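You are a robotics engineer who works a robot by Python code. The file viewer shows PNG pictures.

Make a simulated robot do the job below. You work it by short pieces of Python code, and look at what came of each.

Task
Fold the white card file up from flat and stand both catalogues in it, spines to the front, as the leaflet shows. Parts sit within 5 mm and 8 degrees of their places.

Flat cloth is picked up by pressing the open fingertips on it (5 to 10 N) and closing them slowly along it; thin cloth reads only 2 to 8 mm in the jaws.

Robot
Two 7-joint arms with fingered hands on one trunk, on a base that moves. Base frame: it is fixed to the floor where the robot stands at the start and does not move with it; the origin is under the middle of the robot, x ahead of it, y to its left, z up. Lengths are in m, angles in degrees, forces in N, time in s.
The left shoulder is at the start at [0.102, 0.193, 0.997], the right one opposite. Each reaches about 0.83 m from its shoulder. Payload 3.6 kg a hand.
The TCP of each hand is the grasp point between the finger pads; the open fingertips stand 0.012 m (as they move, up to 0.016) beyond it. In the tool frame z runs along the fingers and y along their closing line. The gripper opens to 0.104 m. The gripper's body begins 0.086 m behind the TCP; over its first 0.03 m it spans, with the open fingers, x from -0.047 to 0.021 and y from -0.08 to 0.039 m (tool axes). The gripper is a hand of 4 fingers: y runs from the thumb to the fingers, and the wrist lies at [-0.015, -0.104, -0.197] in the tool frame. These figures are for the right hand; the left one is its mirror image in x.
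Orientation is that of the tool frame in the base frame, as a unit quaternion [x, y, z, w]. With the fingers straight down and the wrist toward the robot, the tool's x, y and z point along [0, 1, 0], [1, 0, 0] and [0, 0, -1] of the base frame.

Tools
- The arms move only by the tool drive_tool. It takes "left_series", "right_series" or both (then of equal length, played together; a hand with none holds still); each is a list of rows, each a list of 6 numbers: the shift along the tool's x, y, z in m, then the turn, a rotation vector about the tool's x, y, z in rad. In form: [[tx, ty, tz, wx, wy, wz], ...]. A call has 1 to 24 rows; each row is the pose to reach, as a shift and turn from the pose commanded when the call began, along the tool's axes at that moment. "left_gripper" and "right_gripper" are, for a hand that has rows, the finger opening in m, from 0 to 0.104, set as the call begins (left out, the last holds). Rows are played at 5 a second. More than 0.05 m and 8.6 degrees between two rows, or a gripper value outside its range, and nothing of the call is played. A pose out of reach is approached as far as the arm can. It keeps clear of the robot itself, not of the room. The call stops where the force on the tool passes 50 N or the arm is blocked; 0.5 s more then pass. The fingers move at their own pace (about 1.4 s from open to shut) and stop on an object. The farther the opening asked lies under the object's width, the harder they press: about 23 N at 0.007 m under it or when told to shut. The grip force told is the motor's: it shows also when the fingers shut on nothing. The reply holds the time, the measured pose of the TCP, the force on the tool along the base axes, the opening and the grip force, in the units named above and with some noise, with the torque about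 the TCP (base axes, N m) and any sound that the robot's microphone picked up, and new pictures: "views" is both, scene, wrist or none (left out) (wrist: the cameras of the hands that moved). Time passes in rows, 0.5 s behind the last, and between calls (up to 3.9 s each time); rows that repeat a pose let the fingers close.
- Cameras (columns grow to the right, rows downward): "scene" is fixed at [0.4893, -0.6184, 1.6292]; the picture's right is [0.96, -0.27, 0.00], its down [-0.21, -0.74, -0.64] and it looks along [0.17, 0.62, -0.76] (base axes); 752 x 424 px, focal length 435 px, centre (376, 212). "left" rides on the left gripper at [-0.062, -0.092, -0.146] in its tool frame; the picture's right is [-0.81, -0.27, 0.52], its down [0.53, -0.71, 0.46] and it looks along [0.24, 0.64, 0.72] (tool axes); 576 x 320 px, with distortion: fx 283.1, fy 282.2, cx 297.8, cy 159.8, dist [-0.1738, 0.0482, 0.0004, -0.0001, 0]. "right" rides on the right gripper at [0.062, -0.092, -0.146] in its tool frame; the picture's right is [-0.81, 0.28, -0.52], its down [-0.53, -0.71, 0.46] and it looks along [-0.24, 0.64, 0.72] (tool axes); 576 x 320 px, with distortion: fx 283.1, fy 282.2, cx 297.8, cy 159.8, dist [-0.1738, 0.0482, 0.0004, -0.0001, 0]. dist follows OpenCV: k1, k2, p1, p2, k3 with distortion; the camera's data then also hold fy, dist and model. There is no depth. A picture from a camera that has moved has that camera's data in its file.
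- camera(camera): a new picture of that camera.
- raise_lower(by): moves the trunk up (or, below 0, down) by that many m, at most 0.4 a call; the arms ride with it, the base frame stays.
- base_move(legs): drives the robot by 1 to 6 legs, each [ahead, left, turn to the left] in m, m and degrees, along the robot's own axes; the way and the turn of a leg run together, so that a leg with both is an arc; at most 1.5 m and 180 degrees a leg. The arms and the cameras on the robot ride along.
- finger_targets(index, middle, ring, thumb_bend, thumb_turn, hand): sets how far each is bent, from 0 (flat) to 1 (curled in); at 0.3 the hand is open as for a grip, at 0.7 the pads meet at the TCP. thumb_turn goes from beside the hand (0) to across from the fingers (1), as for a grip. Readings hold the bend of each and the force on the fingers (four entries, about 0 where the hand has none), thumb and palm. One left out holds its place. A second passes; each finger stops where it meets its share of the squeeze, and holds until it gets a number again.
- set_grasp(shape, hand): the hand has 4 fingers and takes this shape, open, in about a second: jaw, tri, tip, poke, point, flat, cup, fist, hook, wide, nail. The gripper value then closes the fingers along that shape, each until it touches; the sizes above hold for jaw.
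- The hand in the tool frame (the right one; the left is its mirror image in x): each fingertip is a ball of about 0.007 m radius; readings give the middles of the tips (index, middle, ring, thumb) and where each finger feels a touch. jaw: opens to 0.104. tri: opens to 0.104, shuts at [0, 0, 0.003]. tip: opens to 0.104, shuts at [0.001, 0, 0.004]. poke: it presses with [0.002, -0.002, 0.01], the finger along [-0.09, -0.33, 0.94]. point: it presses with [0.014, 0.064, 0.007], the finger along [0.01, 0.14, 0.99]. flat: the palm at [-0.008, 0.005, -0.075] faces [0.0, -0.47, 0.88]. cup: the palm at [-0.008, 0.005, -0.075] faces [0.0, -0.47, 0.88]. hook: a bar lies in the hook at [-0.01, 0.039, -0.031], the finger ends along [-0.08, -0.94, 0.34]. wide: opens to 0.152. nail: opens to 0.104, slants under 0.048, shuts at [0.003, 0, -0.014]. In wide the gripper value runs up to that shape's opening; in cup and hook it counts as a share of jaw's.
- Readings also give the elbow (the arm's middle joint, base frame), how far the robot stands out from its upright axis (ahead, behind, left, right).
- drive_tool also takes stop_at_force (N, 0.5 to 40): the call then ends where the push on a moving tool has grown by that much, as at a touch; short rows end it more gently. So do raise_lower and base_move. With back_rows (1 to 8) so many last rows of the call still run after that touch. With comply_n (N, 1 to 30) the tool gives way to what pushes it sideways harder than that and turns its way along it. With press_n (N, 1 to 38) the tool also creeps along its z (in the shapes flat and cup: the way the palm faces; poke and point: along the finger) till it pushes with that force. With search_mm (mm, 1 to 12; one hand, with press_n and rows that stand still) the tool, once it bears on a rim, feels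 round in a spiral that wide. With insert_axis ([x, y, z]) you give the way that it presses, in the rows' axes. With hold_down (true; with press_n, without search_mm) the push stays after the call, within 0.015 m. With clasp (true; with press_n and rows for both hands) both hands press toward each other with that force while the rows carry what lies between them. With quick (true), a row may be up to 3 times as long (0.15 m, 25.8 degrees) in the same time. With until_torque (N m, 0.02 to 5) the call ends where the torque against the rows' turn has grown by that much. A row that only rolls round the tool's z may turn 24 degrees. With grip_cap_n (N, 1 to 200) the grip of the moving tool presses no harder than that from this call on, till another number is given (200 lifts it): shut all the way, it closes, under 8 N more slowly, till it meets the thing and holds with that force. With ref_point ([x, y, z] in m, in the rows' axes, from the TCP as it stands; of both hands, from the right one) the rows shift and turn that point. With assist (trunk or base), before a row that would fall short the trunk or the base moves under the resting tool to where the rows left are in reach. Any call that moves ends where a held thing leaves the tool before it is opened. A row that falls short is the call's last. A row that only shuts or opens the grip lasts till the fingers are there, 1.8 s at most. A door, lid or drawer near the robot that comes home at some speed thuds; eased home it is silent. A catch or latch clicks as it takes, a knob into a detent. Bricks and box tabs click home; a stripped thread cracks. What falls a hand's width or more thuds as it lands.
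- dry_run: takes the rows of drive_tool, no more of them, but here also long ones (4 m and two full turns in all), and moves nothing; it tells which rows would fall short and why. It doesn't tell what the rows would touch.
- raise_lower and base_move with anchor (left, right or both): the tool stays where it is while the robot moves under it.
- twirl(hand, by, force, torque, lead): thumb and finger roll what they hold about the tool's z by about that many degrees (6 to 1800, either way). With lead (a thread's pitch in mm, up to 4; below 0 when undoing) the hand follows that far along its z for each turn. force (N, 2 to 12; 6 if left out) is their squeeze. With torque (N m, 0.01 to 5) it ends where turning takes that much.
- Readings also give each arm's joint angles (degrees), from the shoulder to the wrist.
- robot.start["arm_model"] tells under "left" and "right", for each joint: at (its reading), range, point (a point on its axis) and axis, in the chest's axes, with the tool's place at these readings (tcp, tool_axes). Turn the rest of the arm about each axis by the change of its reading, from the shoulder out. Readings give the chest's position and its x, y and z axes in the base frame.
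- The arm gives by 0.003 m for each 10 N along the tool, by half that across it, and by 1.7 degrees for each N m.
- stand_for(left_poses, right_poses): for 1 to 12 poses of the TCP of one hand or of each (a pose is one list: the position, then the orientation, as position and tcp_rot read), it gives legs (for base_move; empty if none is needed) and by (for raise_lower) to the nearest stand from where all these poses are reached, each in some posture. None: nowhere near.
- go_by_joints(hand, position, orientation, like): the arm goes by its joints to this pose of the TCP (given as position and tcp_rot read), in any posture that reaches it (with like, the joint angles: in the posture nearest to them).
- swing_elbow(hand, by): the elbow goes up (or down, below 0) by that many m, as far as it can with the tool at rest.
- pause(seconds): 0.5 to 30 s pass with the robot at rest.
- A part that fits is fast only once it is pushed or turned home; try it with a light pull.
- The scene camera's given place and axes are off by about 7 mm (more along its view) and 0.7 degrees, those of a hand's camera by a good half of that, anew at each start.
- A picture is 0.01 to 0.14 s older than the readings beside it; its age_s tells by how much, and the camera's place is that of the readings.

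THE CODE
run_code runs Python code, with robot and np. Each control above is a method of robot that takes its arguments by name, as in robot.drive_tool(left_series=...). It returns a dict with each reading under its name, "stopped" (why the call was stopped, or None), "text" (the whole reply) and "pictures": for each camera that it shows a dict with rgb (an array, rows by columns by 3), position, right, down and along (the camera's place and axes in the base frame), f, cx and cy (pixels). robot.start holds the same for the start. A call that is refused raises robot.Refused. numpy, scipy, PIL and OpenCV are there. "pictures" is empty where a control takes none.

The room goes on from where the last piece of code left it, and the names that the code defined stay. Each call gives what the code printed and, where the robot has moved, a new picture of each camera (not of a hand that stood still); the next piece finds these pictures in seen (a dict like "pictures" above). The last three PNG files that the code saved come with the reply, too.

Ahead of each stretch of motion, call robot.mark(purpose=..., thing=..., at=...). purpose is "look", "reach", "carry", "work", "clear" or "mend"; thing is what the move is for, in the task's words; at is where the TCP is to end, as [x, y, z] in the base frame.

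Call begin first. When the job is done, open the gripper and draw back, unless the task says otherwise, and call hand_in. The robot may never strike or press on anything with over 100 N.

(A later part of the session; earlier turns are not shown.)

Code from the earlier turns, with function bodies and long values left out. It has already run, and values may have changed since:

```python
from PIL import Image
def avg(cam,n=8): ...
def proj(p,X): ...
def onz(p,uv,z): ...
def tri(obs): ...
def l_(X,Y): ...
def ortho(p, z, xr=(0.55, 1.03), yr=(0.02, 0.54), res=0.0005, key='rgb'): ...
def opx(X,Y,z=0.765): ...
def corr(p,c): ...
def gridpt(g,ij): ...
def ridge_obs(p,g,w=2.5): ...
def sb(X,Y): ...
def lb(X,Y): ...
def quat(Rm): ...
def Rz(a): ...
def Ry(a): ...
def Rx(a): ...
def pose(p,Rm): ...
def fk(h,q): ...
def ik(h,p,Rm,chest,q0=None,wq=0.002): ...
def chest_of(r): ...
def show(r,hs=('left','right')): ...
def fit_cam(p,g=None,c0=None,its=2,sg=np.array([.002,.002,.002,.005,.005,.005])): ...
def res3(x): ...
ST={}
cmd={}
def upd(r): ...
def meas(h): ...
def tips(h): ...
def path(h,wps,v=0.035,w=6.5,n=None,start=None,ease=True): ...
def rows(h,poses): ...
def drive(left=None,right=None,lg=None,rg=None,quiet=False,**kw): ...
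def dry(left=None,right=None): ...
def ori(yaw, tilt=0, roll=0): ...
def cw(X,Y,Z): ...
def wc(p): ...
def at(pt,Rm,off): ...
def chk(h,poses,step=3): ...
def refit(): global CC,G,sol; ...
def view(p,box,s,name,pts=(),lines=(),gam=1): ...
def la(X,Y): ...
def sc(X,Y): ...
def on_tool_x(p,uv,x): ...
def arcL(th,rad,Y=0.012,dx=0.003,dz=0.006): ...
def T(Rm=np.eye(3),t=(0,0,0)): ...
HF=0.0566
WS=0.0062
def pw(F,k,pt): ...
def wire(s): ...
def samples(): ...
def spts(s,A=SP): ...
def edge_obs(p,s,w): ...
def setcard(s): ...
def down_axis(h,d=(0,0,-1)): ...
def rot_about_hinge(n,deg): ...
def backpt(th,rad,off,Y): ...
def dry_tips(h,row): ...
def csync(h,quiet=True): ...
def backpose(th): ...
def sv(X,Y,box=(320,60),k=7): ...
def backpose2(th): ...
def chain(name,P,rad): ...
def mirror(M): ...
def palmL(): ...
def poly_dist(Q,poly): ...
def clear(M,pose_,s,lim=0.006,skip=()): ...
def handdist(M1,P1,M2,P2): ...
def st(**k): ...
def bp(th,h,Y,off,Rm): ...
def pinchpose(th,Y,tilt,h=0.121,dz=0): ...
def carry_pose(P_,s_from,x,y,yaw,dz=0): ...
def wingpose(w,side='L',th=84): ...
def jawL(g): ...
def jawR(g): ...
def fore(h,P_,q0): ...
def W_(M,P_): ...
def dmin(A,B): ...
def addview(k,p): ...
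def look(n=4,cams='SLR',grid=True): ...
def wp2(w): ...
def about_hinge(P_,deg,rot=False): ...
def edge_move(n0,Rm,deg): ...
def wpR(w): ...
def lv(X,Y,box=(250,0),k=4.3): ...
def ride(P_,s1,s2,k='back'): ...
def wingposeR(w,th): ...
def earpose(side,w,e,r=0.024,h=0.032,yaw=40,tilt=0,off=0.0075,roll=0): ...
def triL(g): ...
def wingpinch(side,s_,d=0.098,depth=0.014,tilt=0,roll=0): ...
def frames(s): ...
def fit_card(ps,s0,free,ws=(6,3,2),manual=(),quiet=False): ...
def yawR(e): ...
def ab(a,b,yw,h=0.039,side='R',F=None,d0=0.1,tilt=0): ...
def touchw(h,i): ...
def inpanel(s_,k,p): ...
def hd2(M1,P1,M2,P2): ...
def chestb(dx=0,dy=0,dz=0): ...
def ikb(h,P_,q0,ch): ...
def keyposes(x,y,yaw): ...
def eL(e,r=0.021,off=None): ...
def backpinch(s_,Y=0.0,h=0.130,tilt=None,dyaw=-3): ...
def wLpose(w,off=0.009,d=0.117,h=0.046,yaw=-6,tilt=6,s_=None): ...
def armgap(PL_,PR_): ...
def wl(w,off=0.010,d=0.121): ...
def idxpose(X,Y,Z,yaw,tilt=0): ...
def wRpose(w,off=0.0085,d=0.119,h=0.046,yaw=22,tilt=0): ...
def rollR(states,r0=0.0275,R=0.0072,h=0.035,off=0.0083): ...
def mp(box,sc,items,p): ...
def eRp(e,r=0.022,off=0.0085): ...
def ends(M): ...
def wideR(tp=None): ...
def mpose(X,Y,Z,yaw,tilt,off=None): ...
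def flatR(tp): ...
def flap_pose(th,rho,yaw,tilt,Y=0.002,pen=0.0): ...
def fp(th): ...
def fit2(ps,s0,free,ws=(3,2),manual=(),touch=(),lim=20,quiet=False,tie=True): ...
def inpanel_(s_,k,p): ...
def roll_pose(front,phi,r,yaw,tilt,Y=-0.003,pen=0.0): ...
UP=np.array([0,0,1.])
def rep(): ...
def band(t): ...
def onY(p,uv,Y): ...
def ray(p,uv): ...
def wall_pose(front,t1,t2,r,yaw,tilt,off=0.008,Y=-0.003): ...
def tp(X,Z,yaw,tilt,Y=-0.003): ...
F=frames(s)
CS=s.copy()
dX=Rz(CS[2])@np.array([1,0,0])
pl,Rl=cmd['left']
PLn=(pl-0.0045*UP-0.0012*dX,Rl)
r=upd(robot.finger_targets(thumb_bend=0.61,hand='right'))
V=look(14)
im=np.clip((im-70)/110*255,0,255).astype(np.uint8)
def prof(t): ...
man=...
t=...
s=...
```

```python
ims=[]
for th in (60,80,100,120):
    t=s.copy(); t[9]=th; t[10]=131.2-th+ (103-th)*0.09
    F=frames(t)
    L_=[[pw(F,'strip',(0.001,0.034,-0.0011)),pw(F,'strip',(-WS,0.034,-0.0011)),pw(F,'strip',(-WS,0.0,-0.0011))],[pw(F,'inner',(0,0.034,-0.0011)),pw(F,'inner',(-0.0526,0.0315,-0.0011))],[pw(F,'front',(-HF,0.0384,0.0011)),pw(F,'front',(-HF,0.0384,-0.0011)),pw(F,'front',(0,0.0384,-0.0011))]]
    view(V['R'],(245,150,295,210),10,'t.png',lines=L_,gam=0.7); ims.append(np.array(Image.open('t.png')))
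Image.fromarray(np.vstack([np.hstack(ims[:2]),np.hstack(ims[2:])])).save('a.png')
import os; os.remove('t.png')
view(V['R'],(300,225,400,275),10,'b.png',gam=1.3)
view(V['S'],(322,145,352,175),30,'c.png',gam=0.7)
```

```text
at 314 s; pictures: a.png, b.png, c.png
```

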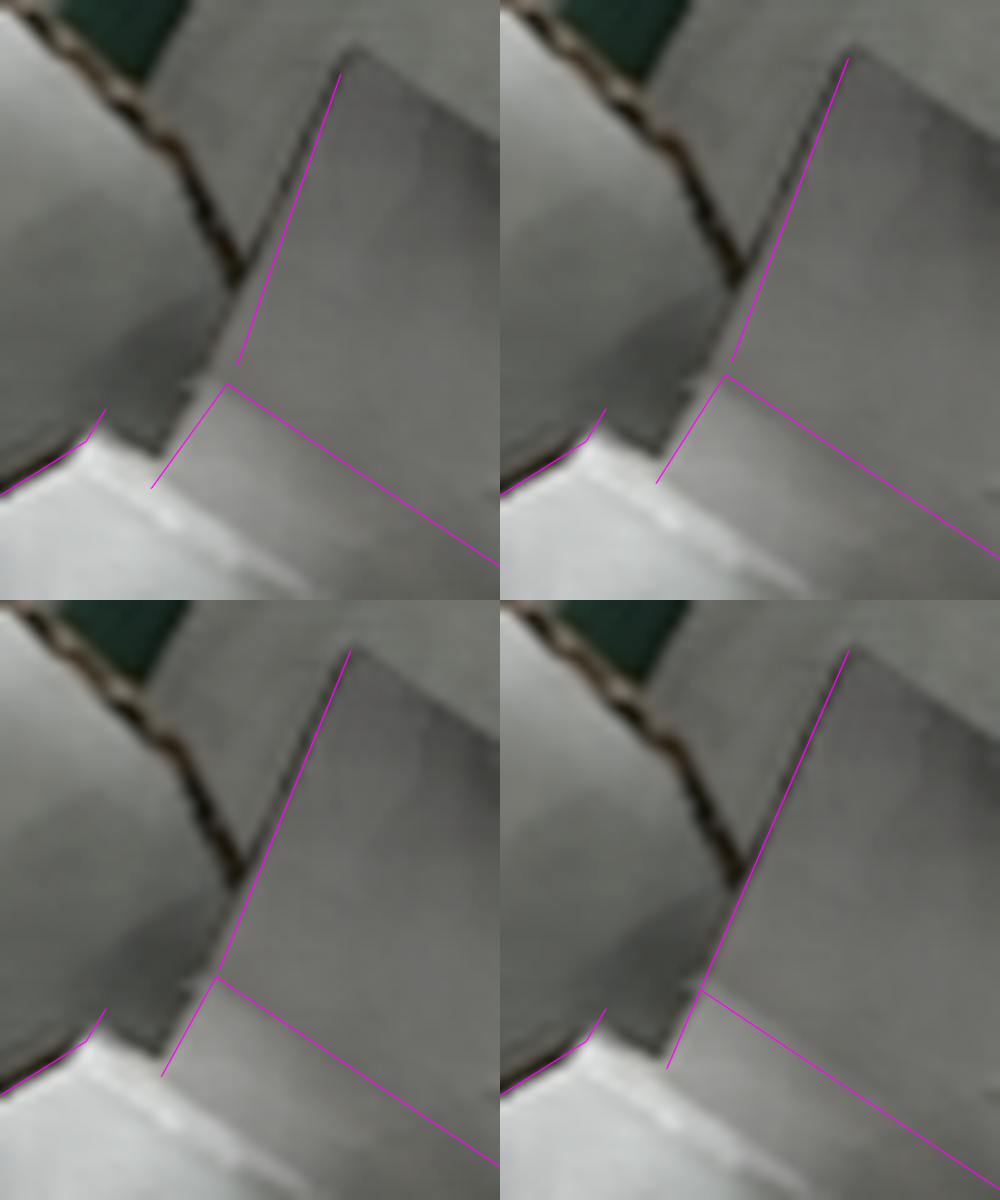

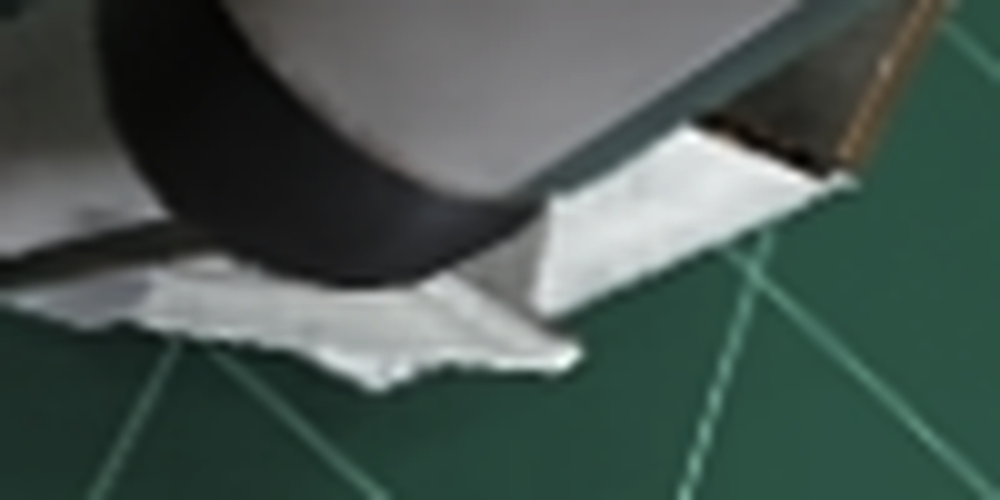

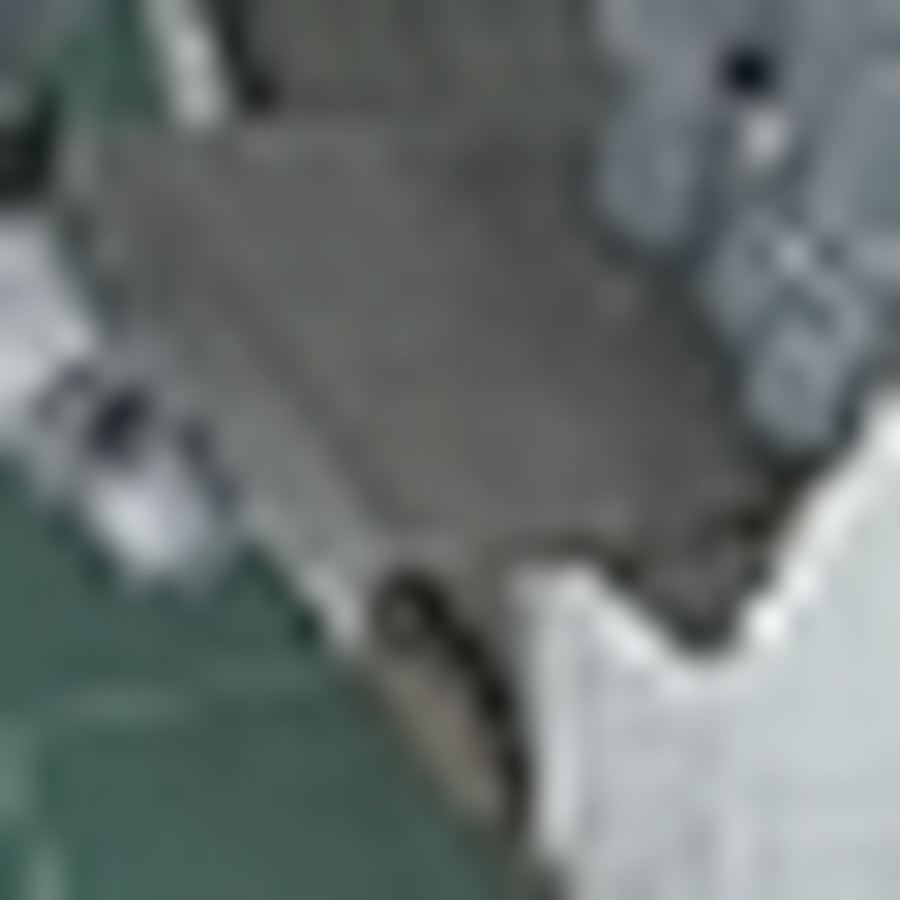

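```python
CS=s.copy(); CS[12]=0; setcard(CS); dX=Rz(CS[2])@np.array([1,0,0]); dY=Rz(CS[2])@np.array([0,1,0])
csync('right',quiet=False); pr,Rr=cmd['right']
P=[(pr-0.006*u*UP-0.0005*u*dX,Rr) for u in np.linspace(0,1,6)[1:]]+[(pr-0.006*UP-0.0005*dX,Rr)]*2
robot.mark(purpose='work',thing="card file: fold the strip's second crease over the ears",at=[float(x) for x in P[-1][0]])
r=drive(right=P,stop_at_force=14); rep(); print([l for l in r['text'].split('\n') if 'mean' in l or 'torque' in l])
print([None if touchw('right',i) is None else np.round(wc(touchw('right',i)),4) for i in range(4)])
V=look(12)
view(V['R'],(200,90,420,290),4.5,'a.png',gam=0.8)
view(V['R'],(240,135,320,205),13,'c.png',gam=0.7)
view(V['S'],(322,145,352,175),30,'b.png',gam=0.7)
```

```text
right cmd-meas mm [1.7 0.5 0.8] deg [ 0.02 -0.05 -0.01]
t 315.7 stopped None []
right [0.6302, 0.2756, 0.8013] F [4.7, 1.1, 2.4] gap 0.0423 grip 4.0 ff [3.3, 5.3, 0.1, 0.0, 0.1, 0.0] q [91.1, 27.8, -78.3, 110.5, -156.0, 74.9, -115.1] elb [0.4262, -0.0542, 0.9669]
  err mm [2.5 0.  2. ] deg 0.3
["right joints allow a turn about the tool's z of: [70.0, -50.0]", 'stops so far: 1, the hardest at 50 N']
FL [-2.3  1.9  9. ] FR [ 4.8 -0.   2.4] ff [3.3, 5.3, 0.1, 0.0, 0.1, 0.0] gap 0.0423
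[[-0.1019, 0.0118, 0.0381], [-0.1002, -0.0056, 0.0368], [-0.0989, -0.022, 0.0412], [-0.1583, 0.0018, 0.03]] [[0.006, 0.0312, 0.0026], [-0.0114, 0.0318, 0.004], [-0.0279, 0.0327, -0.0004], [-0.0009, -0.0262, 0.0036]]
[]
['left_mean force: [-0.74, 1.19, 8.15]', 'left_ft_torque: [0.06, 0.0, -0.02]', 'right_mean force: [-0.37, -1.36, 3.45]', 'right_ft_torque: [0.03, -0.07, 0.02]']
[array([-0.1045,  0.0117,  0.0308]), array([-0.1005, -0.0041,  0.0297]), None, None]
at 316 s; pictures: scene, right, a.png, c.png, b.png
```

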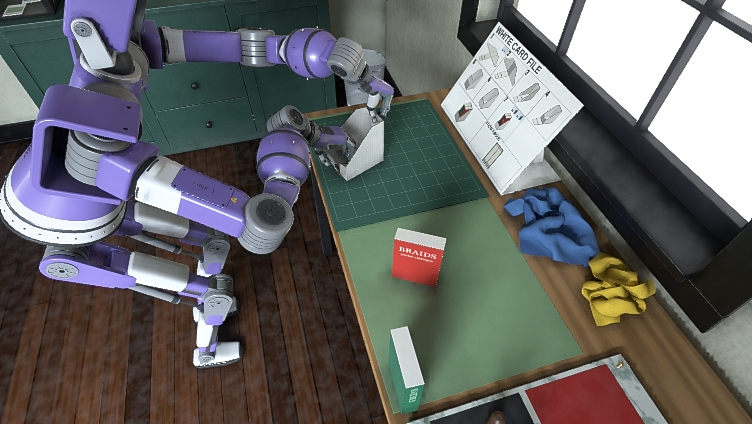

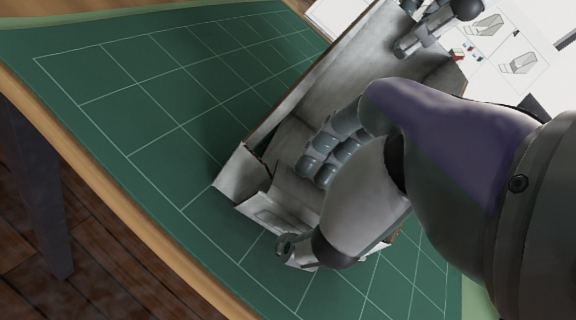

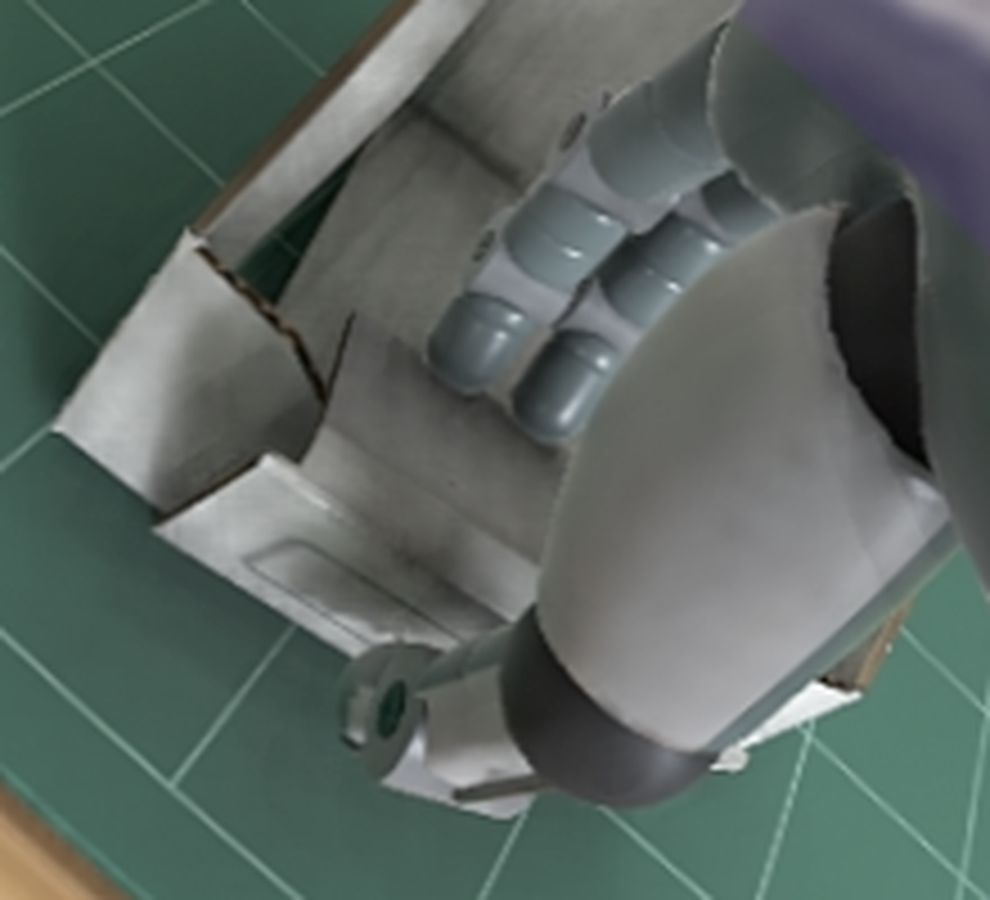

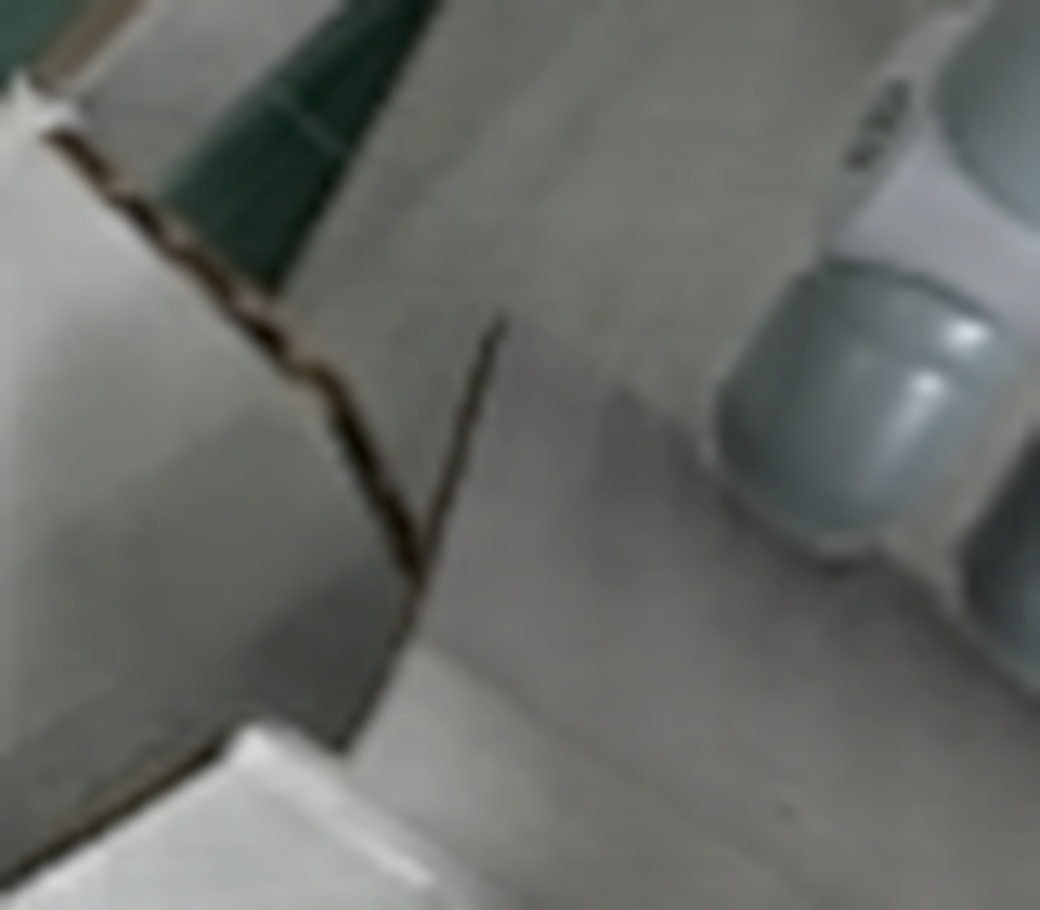

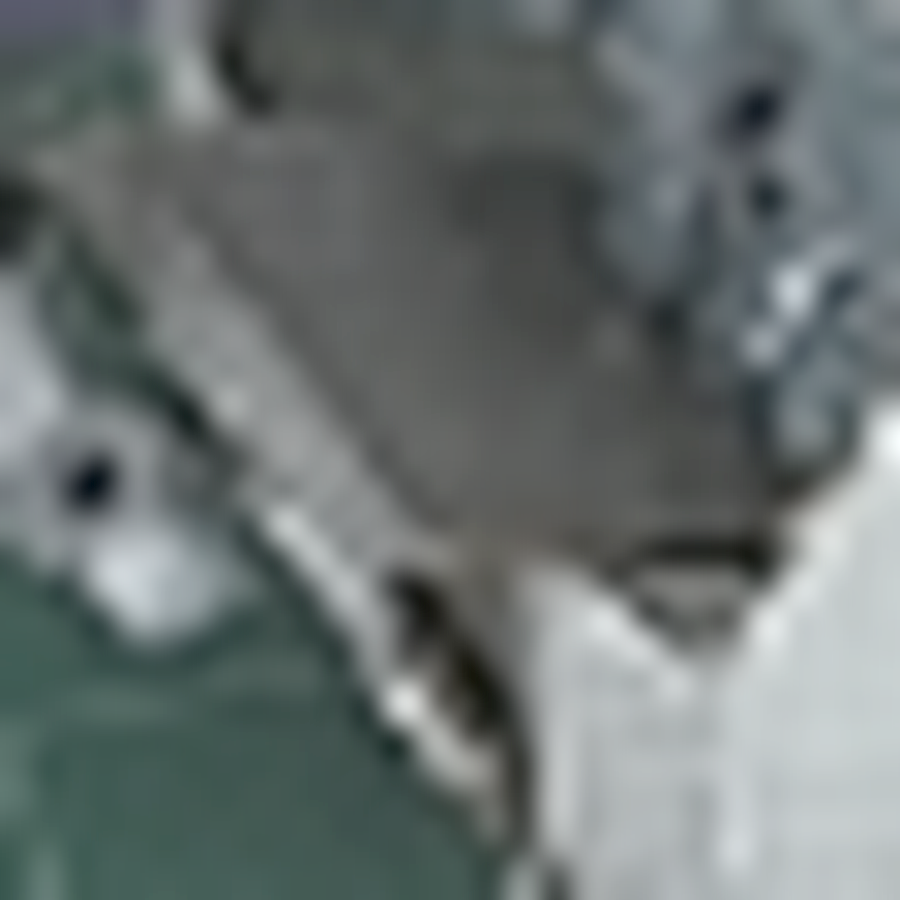

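```python
man=mp((200,90),4.5,[('front',(0,0.0384,-0.001),(152,529)),('wL',(0.0023,0.1317,-0.001),(53,428)),('wL',(0.0539,0.1317,0),(192,232)),('front',(-HF,-0.0384,-0.0011),(740,770)),('wR',(0.0539,-0.1317,-0.001),(862,695))],V['R'])+mp((240,135),13,[('front',(-HF,0.0384,-0.0011),(228,752)),('inner',(-0.0526,0.0315,-0.0011),(510,318)),('strip',(-WS,0.034,-0.0011),(420,637)),('eL',(0.052,0.019,0),(325,380))],V['R'])
t=st(front=74,strip=95,inner=45)
t=fit2([V['S'],V['L'],V['R']],t,['front','strip','inner','yaw','wL','wR','eL','x','y'],ws=(0,),manual=man,lim=35,tie=False)
s=fit2([V['S'],V['L'],V['R']],t,['x','y','yaw','back','wL','wR','front','strip','inner','eL','eR','pitch'],ws=(1.5,1.5),manual=man,lim=12,tie=False)
print([inpanel(s,'inner',p) for p in tips('right')[:3]],inpanel(s,'front',tips('right')[3]))
F=frames(s)
for k,q in(('front',(-HF,0,0)),('strip',(-WS,0,0)),('inner',(-0.0556,0,0))): print(k,inpanel(s,'floor',pw(F,k,q)))
for sd,sg in(('L',1),('R',-1)):
    for q in ((0.052,sg*0.019,0),(0.042,sg*0.0335,0)): print(sd,inpanel(s,'floor',pw(F,'e'+sd,q)),inpanel(s,'inner',pw(F,'e'+sd,q)))
view(V['R'],(240,135,320,205),13,'c.png',gam=0.7,lines=prof(s))
view(V['S'],(322,145,352,175),30,'b.png',gam=0.7,lines=wire(s))
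```

```text
fit {'front': 70.7, 'strip': 78.2, 'inner': 60.3, 'yaw': 13.5, 'wL': 80.0, 'wR': 80.6, 'eL': 90.2, 'x': 0.7592, 'y': 0.3027} [0, 0, 0] med 0.59
fit {'x': 0.7599, 'y': 0.3028, 'yaw': 13.7, 'back': 90.2, 'wL': 79.6, 'wR': 80.1, 'front': 71.6, 'strip': 70.6, 'inner': 67.2, 'eL': 93.9, 'eR': 88.6, 'pitch': -0.7} [240, 163, 124] med 0.13
[array([-49.6,  12. ,  -6.3]), array([-51.8,  -5.4,  -5.9]), array([-50.7, -21.8, -10.4])] [-36.9   2.  -12.1]
front [-152.2    0.    53.7]
strip [-147.3    0.    57.5]
inner [-98.9   0.   30.2]
L [-131.8   41.6   51.6] [-16.4  41.6  -2.5]
L [-133.5   27.2   41.6] [-19.9  27.2   7. ]
R [-133.6  -40.8   51.6] [-14.9 -40.8  -1.6]
R [-136.4  -26.6   41.6] [-17.3 -26.6   8.5]
at 316 s; pictures: c.png, b.png
```

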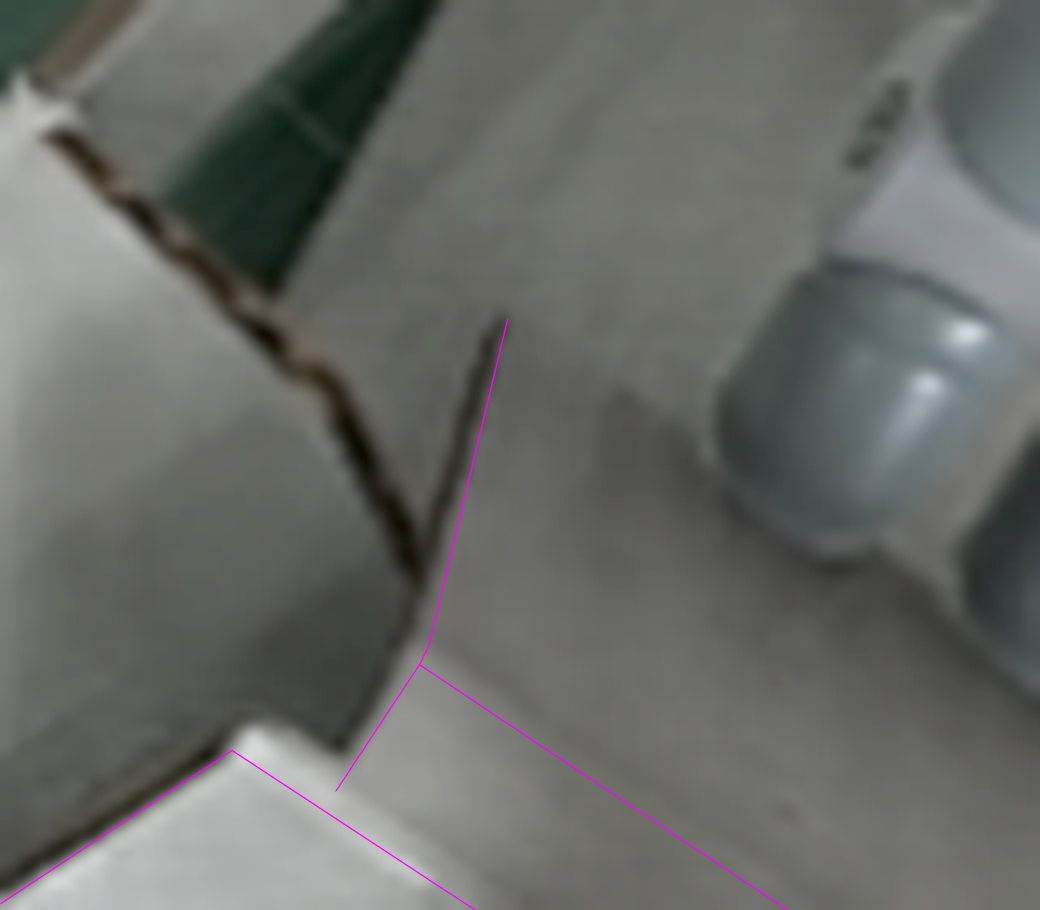

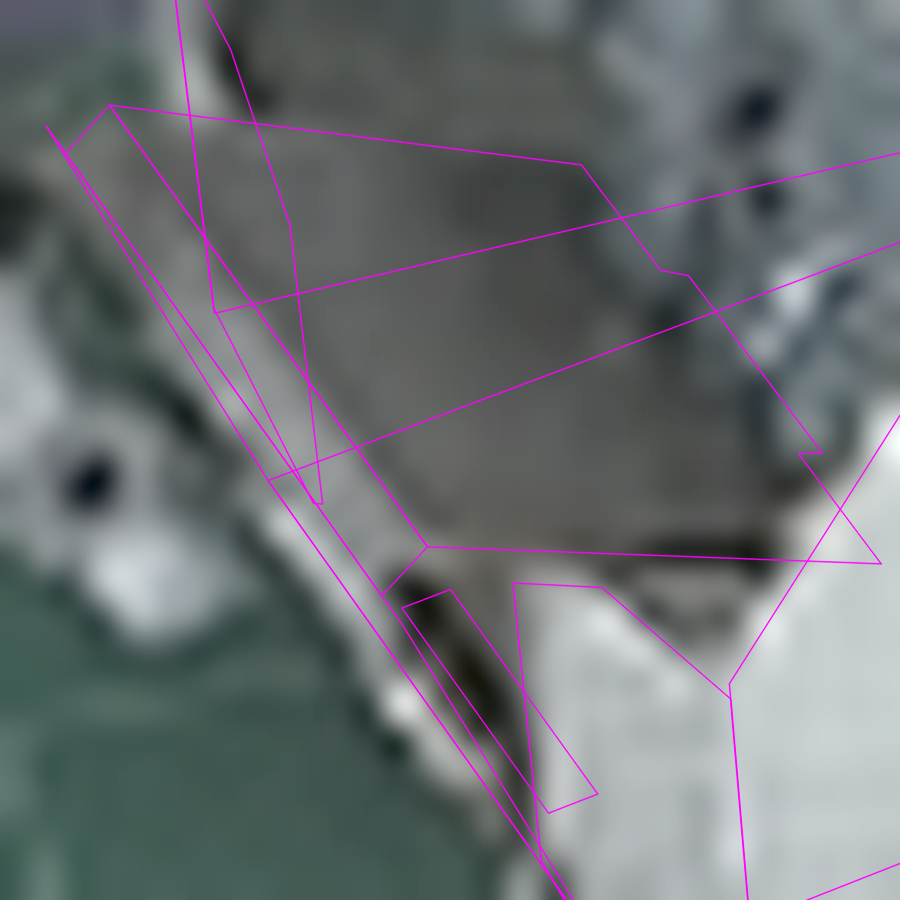

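```python
CS=s.copy(); CS[12]=0; setcard(CS); dX=Rz(CS[2])@np.array([1,0,0]); dY=Rz(CS[2])@np.array([0,1,0])
csync('right',quiet=False)
JT2=np.array([-0.0112,0.0312,0.004])
print('cmd tip',np.round(wc(cmd['right'][0]+cmd['right'][1]@JT2),4),'meas tip',np.round(wc(meas('right')[0]+meas('right')[1]@JT2),4))
WP=[tp(-0.1000,0.0318,2.5,-5.5,-0.004),tp(-0.1028,0.0268,2,-4.5,-0.004),tp(-0.1084,0.0215,1.5,-3.3,-0.004),tp(-0.1120,0.0195,1,-2.5,-0.004)]
P=path('right',WP,n=8)
robot.mark(purpose='work',thing='card file: roll the inner wall over the ears',at=[float(x) for x in P[-1][0]])
r=drive(right=P,stop_at_force=12); rep()
print([None if touchw('right',i) is None else np.round(wc(touchw('right',i)),4) for i in range(4)])
V=look(10)
t=st(front=81,strip=82,inner=83)
view(V['R'],(200,90,420,290),4.5,'a.png',gam=0.8)
view(V['R'],(200,90,420,290),4.5,'c.png',gam=0.8,lines=wire(t),pts=tips('right'))
view(V['S'],(322,145,357,180),26,'b.png',gam=0.7)
```

```text
right cmd-meas mm [-3.2  0.2 -1.9] deg [-0.04  0.26  0.16]
cmd tip [-0.1035 -0.0042  0.0346] meas tip [-0.1004 -0.0052  0.0367]
t 318.0 stopped None []
right [0.6214, 0.2748, 0.7868] F [2.9, 0.4, 0.1] gap 0.0354 grip 0.7 ff [0.2, 2.1, 0.0, 0.0, 0.0, 0.0] q [91.0, 26.1, -78.6, 108.3, -152.8, 78.0, -114.8] elb [0.4328, -0.0404, 0.9652]
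  err mm [ 2.5 -0.5  0.2] deg 0.3
["right joints allow a turn about the tool's z of: [70.0, -50.0]", 'stops so far: 1, the hardest at 50 N']
FL [-0.4  1.6  7.9] FR [ 2.9 -0.3  0.1] ff [0.2, 2.1, 0.0, 0.0, 0.0, 0.0] gap 0.0354
[[-0.1097, 0.0123, 0.0197], [-0.1117, -0.0048, 0.021], [-0.1079, -0.0216, 0.0242], [-0.1615, 0.0063, 0.0188]] [[0.006, 0.0315, 0.0039], [-0.011, 0.0292, 0.0026], [-0.0279, 0.0327, -0.0004], [0.0012, -0.0204, 0.0026]]
[]
[None, array([-0.1166, -0.0043,  0.0186]), None, None]
at 318 s; pictures: scene, right, a.png, c.png, b.png
```

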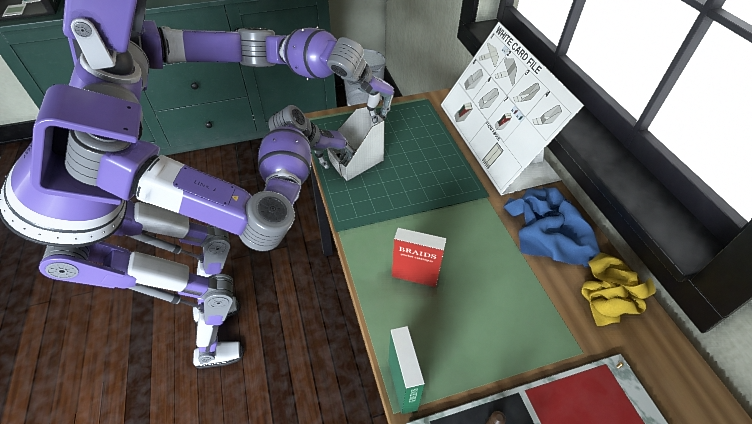

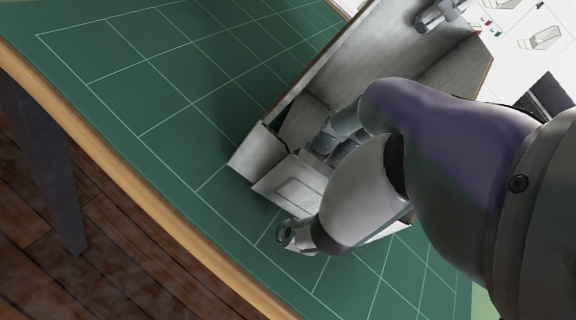

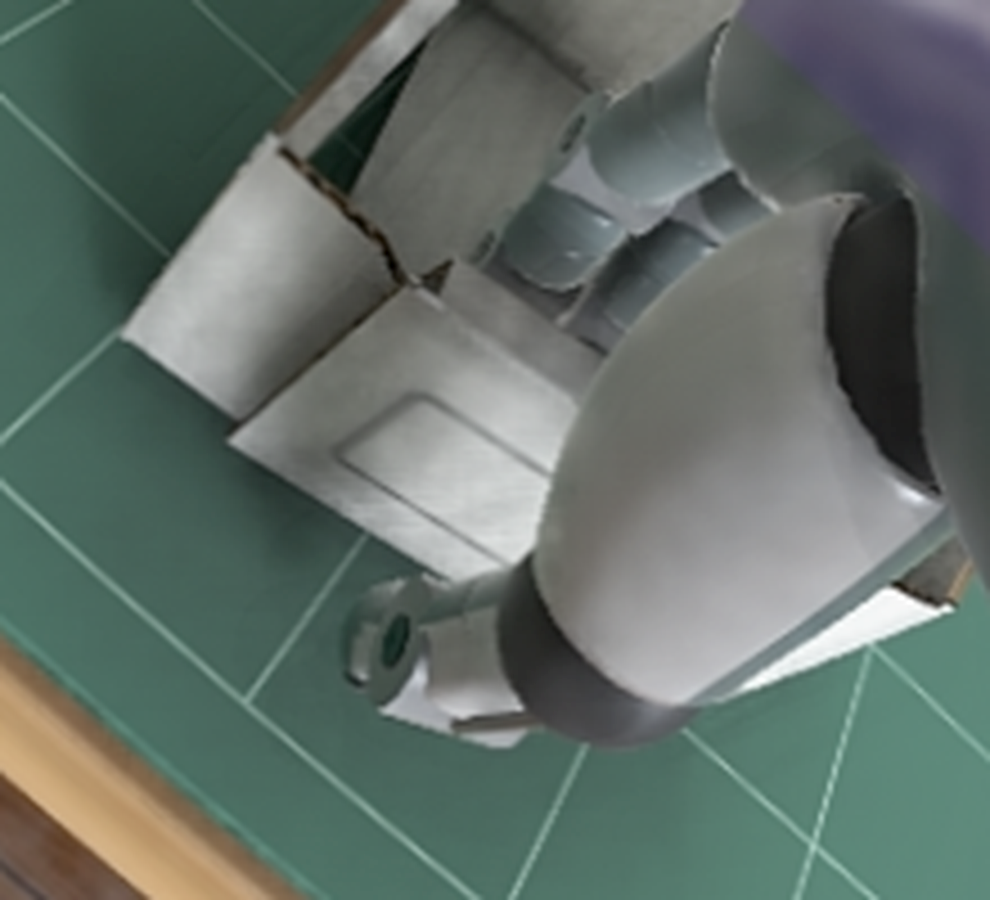

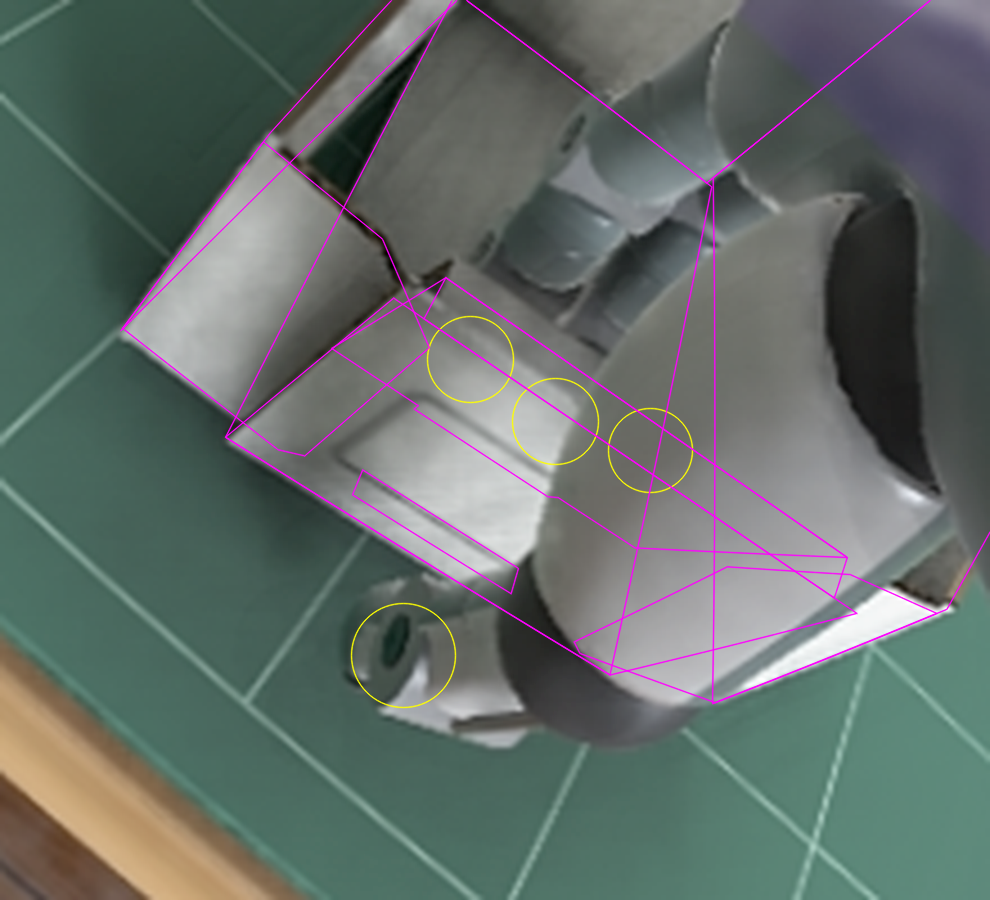

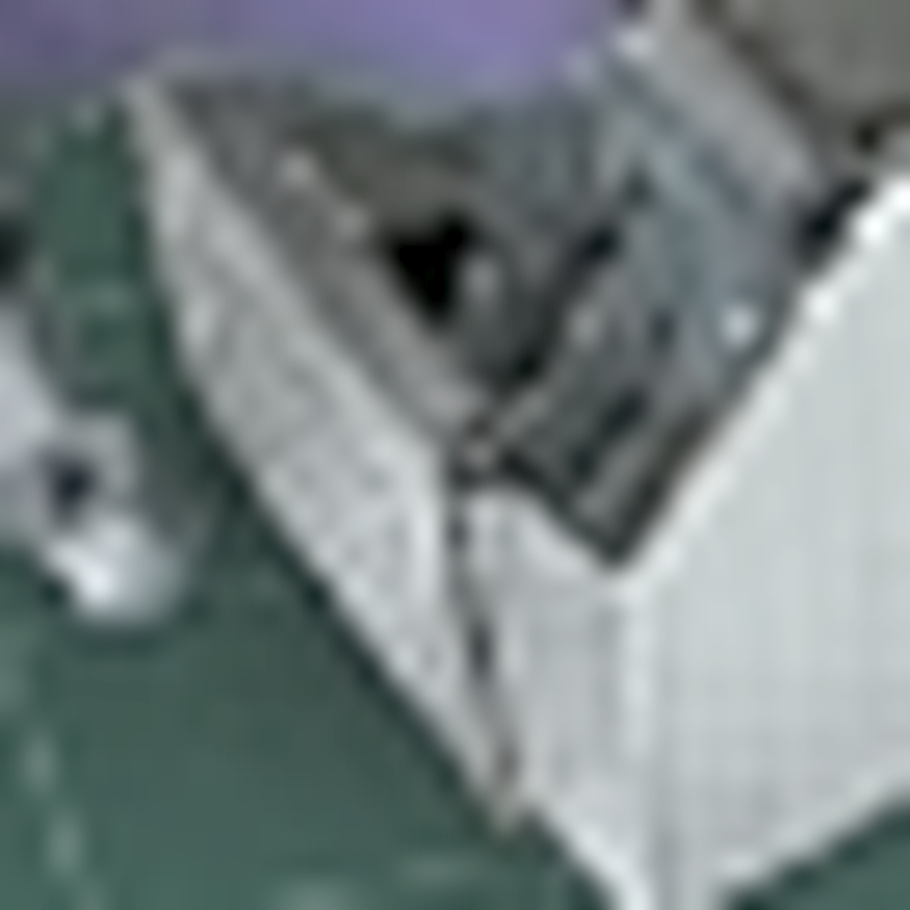

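```python
csync('right'); print(np.round(wc(cmd['right'][0]),4))
Pf=(cw(-0.1322,0.0065,0.0205),ori(CS[2]+0.5,-1.5))
P=[cmd['right']]+path('right',[Pf],n=4)+[Pf]*2
robot.mark(purpose='work',thing='card file: press the inner wall home, tongue into the slot',at=[float(x) for x in Pf[0]])
r=drive(right=P,rg=0.0,grip_cap_n=16); rep()
print([None if touchw('right',i) is None else np.round(wc(touchw('right',i)),4) for i in range(4)])
print([k for k in r if k not in ('pictures','text') and not k.startswith(('left_','right_'))])
V=look(10)
t=st(front=90,strip=90,inner=90)
view(V['R'],(200,80,420,280),4.5,'a.png',gam=0.8)
view(V['R'],(200,80,420,280),4.5,'c.png',gam=0.8,lines=wire(t),pts=tips('right'))
view(V['S'],(322,140,362,180),23,'b.png',gam=0.7)
```

```text
[-0.1435  0.0064  0.0219]
t 321.3 stopped None []
right [0.6278, 0.2782, 0.7865] F [-11.1, -2.0, 2.1] gap 0.0203 grip 15.9 ff [2.7, 0.8, 0.5, 0.1, 16.0, 0.1] q [91.6, 24.9, -78.2, 105.8, -151.0, 77.6, -115.6] elb [0.4366, -0.0354, 0.9658]
  err mm [-2.1  0.4  1.5] deg 0.4
["right joints allow a turn about the tool's z of: [60.0, -40.0]", 'stops so far: 1, the hardest at 50 N']
FL [ 7.5 -0.3  5.9] FR [-11.3   0.7   2.1] ff [2.7, 0.8, 0.5, 0.1, 16.0, 0.1] gap 0.0203
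[[-0.11, 0.0143, 0.0196], [-0.1096, -0.0036, 0.019], [-0.1088, -0.0194, 0.024], [-0.1399, 0.0078, 0.0201]] [[0.0066, 0.0242, 0.003], [-0.0113, 0.0243, 0.0036], [-0.0271, 0.025, -0.0014], [0.0005, -0.0058, 0.0018]]
[]
[array([-0.115 ,  0.0133,  0.0184]), array([-0.1152, -0.0029,  0.0172]), array([-0.1152, -0.0203,  0.0212]), array([-0.1352,  0.0071,  0.0197])]
['stopped', 'time_s', "right joints allow a turn about the tool's z of", 'trunk travel left (down, up)', 'robot x, y, heading', 'stands out', 'chest position', 'chest axes', 'stops so far']
at 321 s; pictures: scene, right, a.png, c.png, b.png
```

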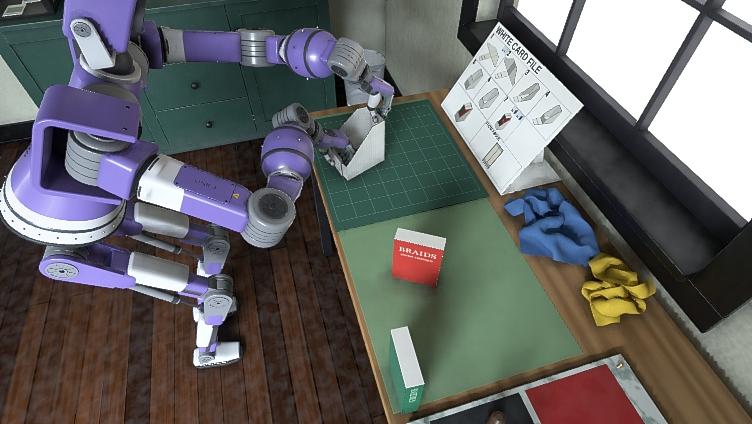

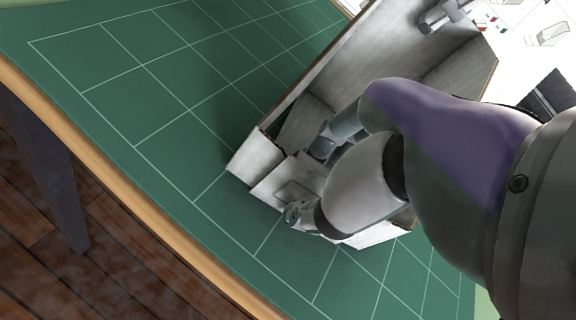

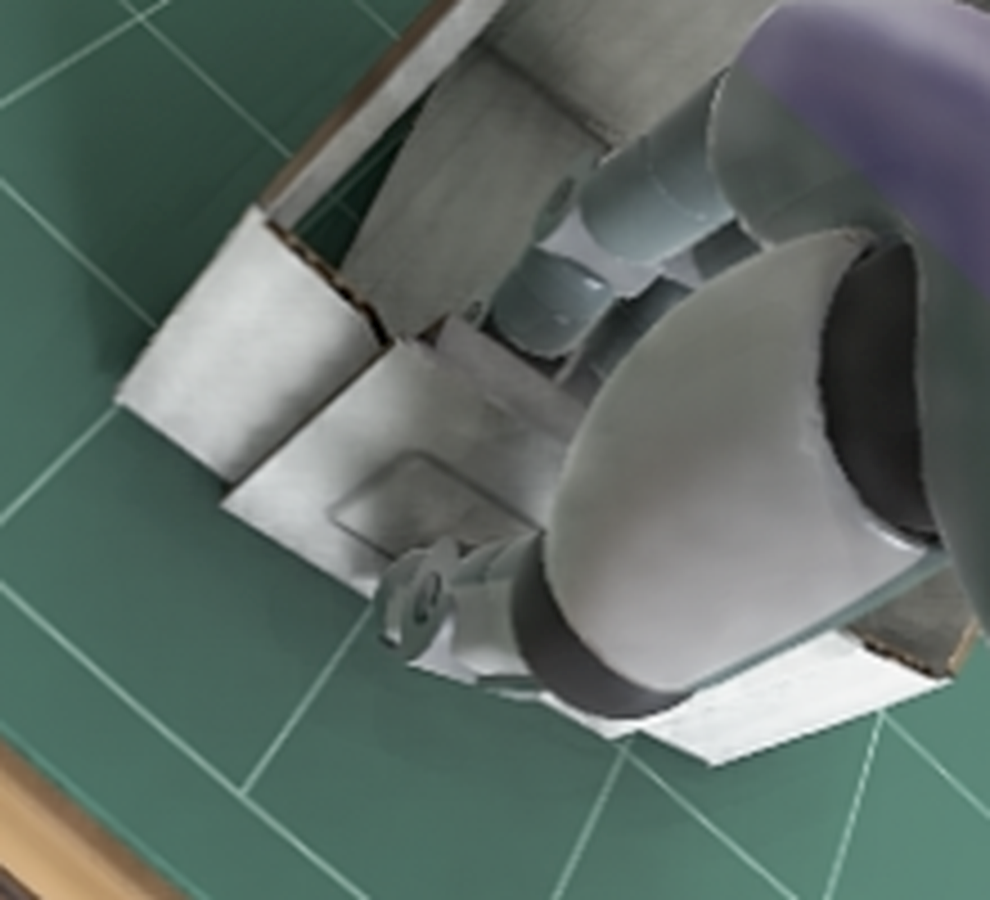

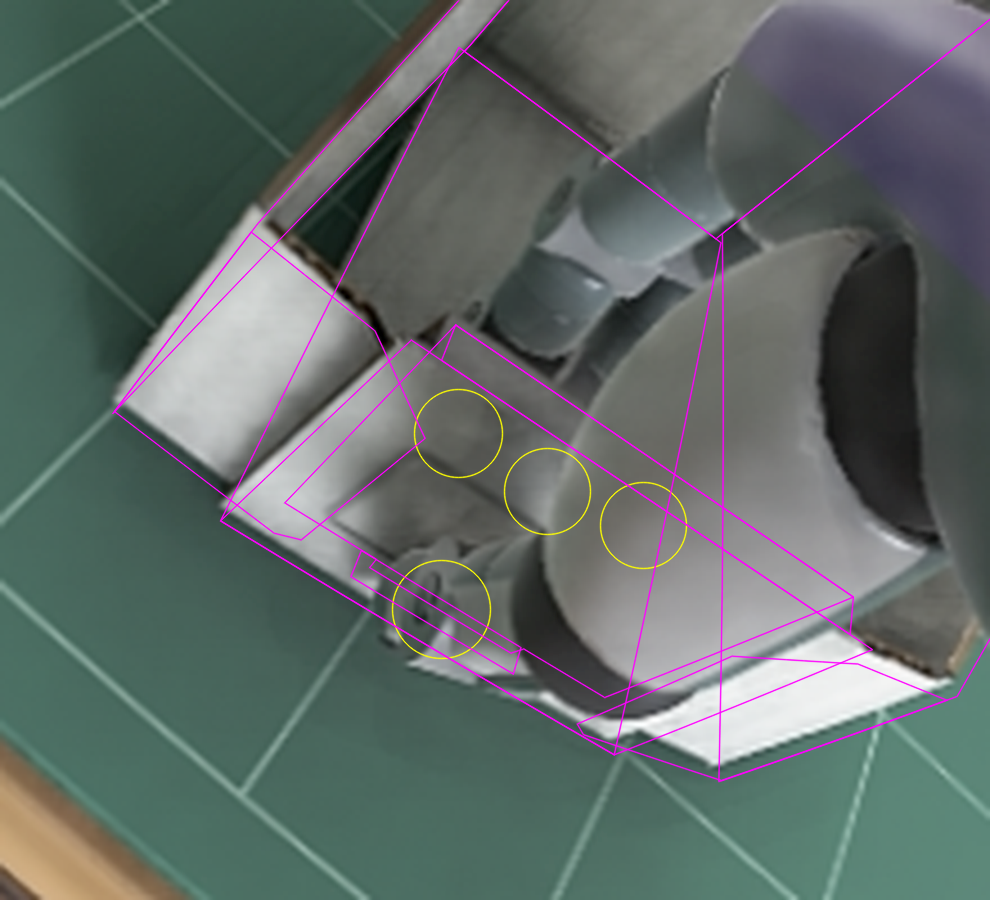

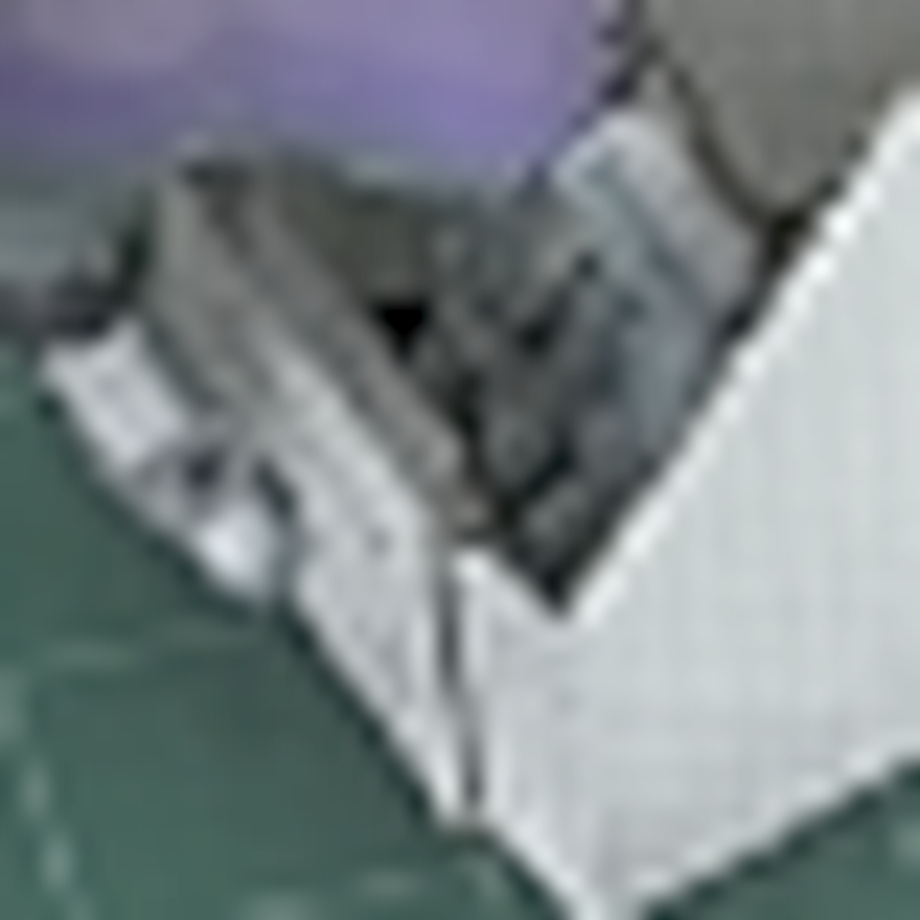

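```python
csync('right'); pr,Rr=cmd['right']; print(np.round(wc(pr),4))
P=[(pr-u*0.0065*dX+u*0.0008*UP,Rr) for u in (0.35,0.7,1,1,1,1)]
robot.mark(purpose='work',thing='card file: press the inner wall home, tongue into the slot',at=[float(x) for x in P[-1][0]])
r=drive(right=P,rg=0.0,grip_cap_n=25); rep()
print([None if touchw('right',i) is None else np.round(wc(touchw('right',i)),4) for i in range(4)])
print([k for k in r if k not in ('pictures','text') and not k.startswith(('left_','right_'))])
V=look(10)
view(V['R'],(200,80,420,280),4.5,'a.png',gam=0.8)
view(V['S'],(322,140,362,180),23,'b.png',gam=0.7)
```

```text
[-0.1321  0.0061  0.0206]
t 322.8 stopped None []
right [0.6229, 0.2764, 0.7854] F [-3.5, -0.1, -0.3] gap 0.0184 grip 22.8 ff [6.7, 2.4, 3.2, 0.1, 16.0, 0.0] q [91.4, 25.5, -78.4, 107.2, -151.5, 78.0, -115.0] elb [0.4325, -0.0417, 0.9657]
  err mm [-0.9  0.5 -0.5] deg 0.3
["right joints allow a turn about the tool's z of: [70.0, -40.0]", 'stops so far: 1, the hardest at 50 N']
FL [5.1 0.1 7.1] FR [-3.4  0.7 -0.3] ff [6.7, 2.4, 3.2, 0.1, 16.0, 0.0] gap 0.0184
[[-0.1152, 0.0137, 0.0185], [-0.1148, -0.0042, 0.0179], [-0.1164, -0.0204, 0.021], [-0.1415, 0.0078, 0.0189]] [[0.0066, 0.0242, 0.003], [-0.0113, 0.0243, 0.0036], [-0.0275, 0.0225, 0.0005], [0.001, -0.0022, 0.0019]]
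[]
[array([-0.1206,  0.013 ,  0.0181]), array([-0.1202, -0.0042,  0.0159]), array([-0.1211, -0.0196,  0.0199]), array([-0.1374,  0.0079,  0.0203])]
['stopped', 'time_s', "right joints allow a turn about the tool's z of", 'trunk travel left (down, up)', 'robot x, y, heading', 'stands out', 'chest position', 'chest axes', 'stops so far']
at 323 s; pictures: scene, right, a.png, b.png
```

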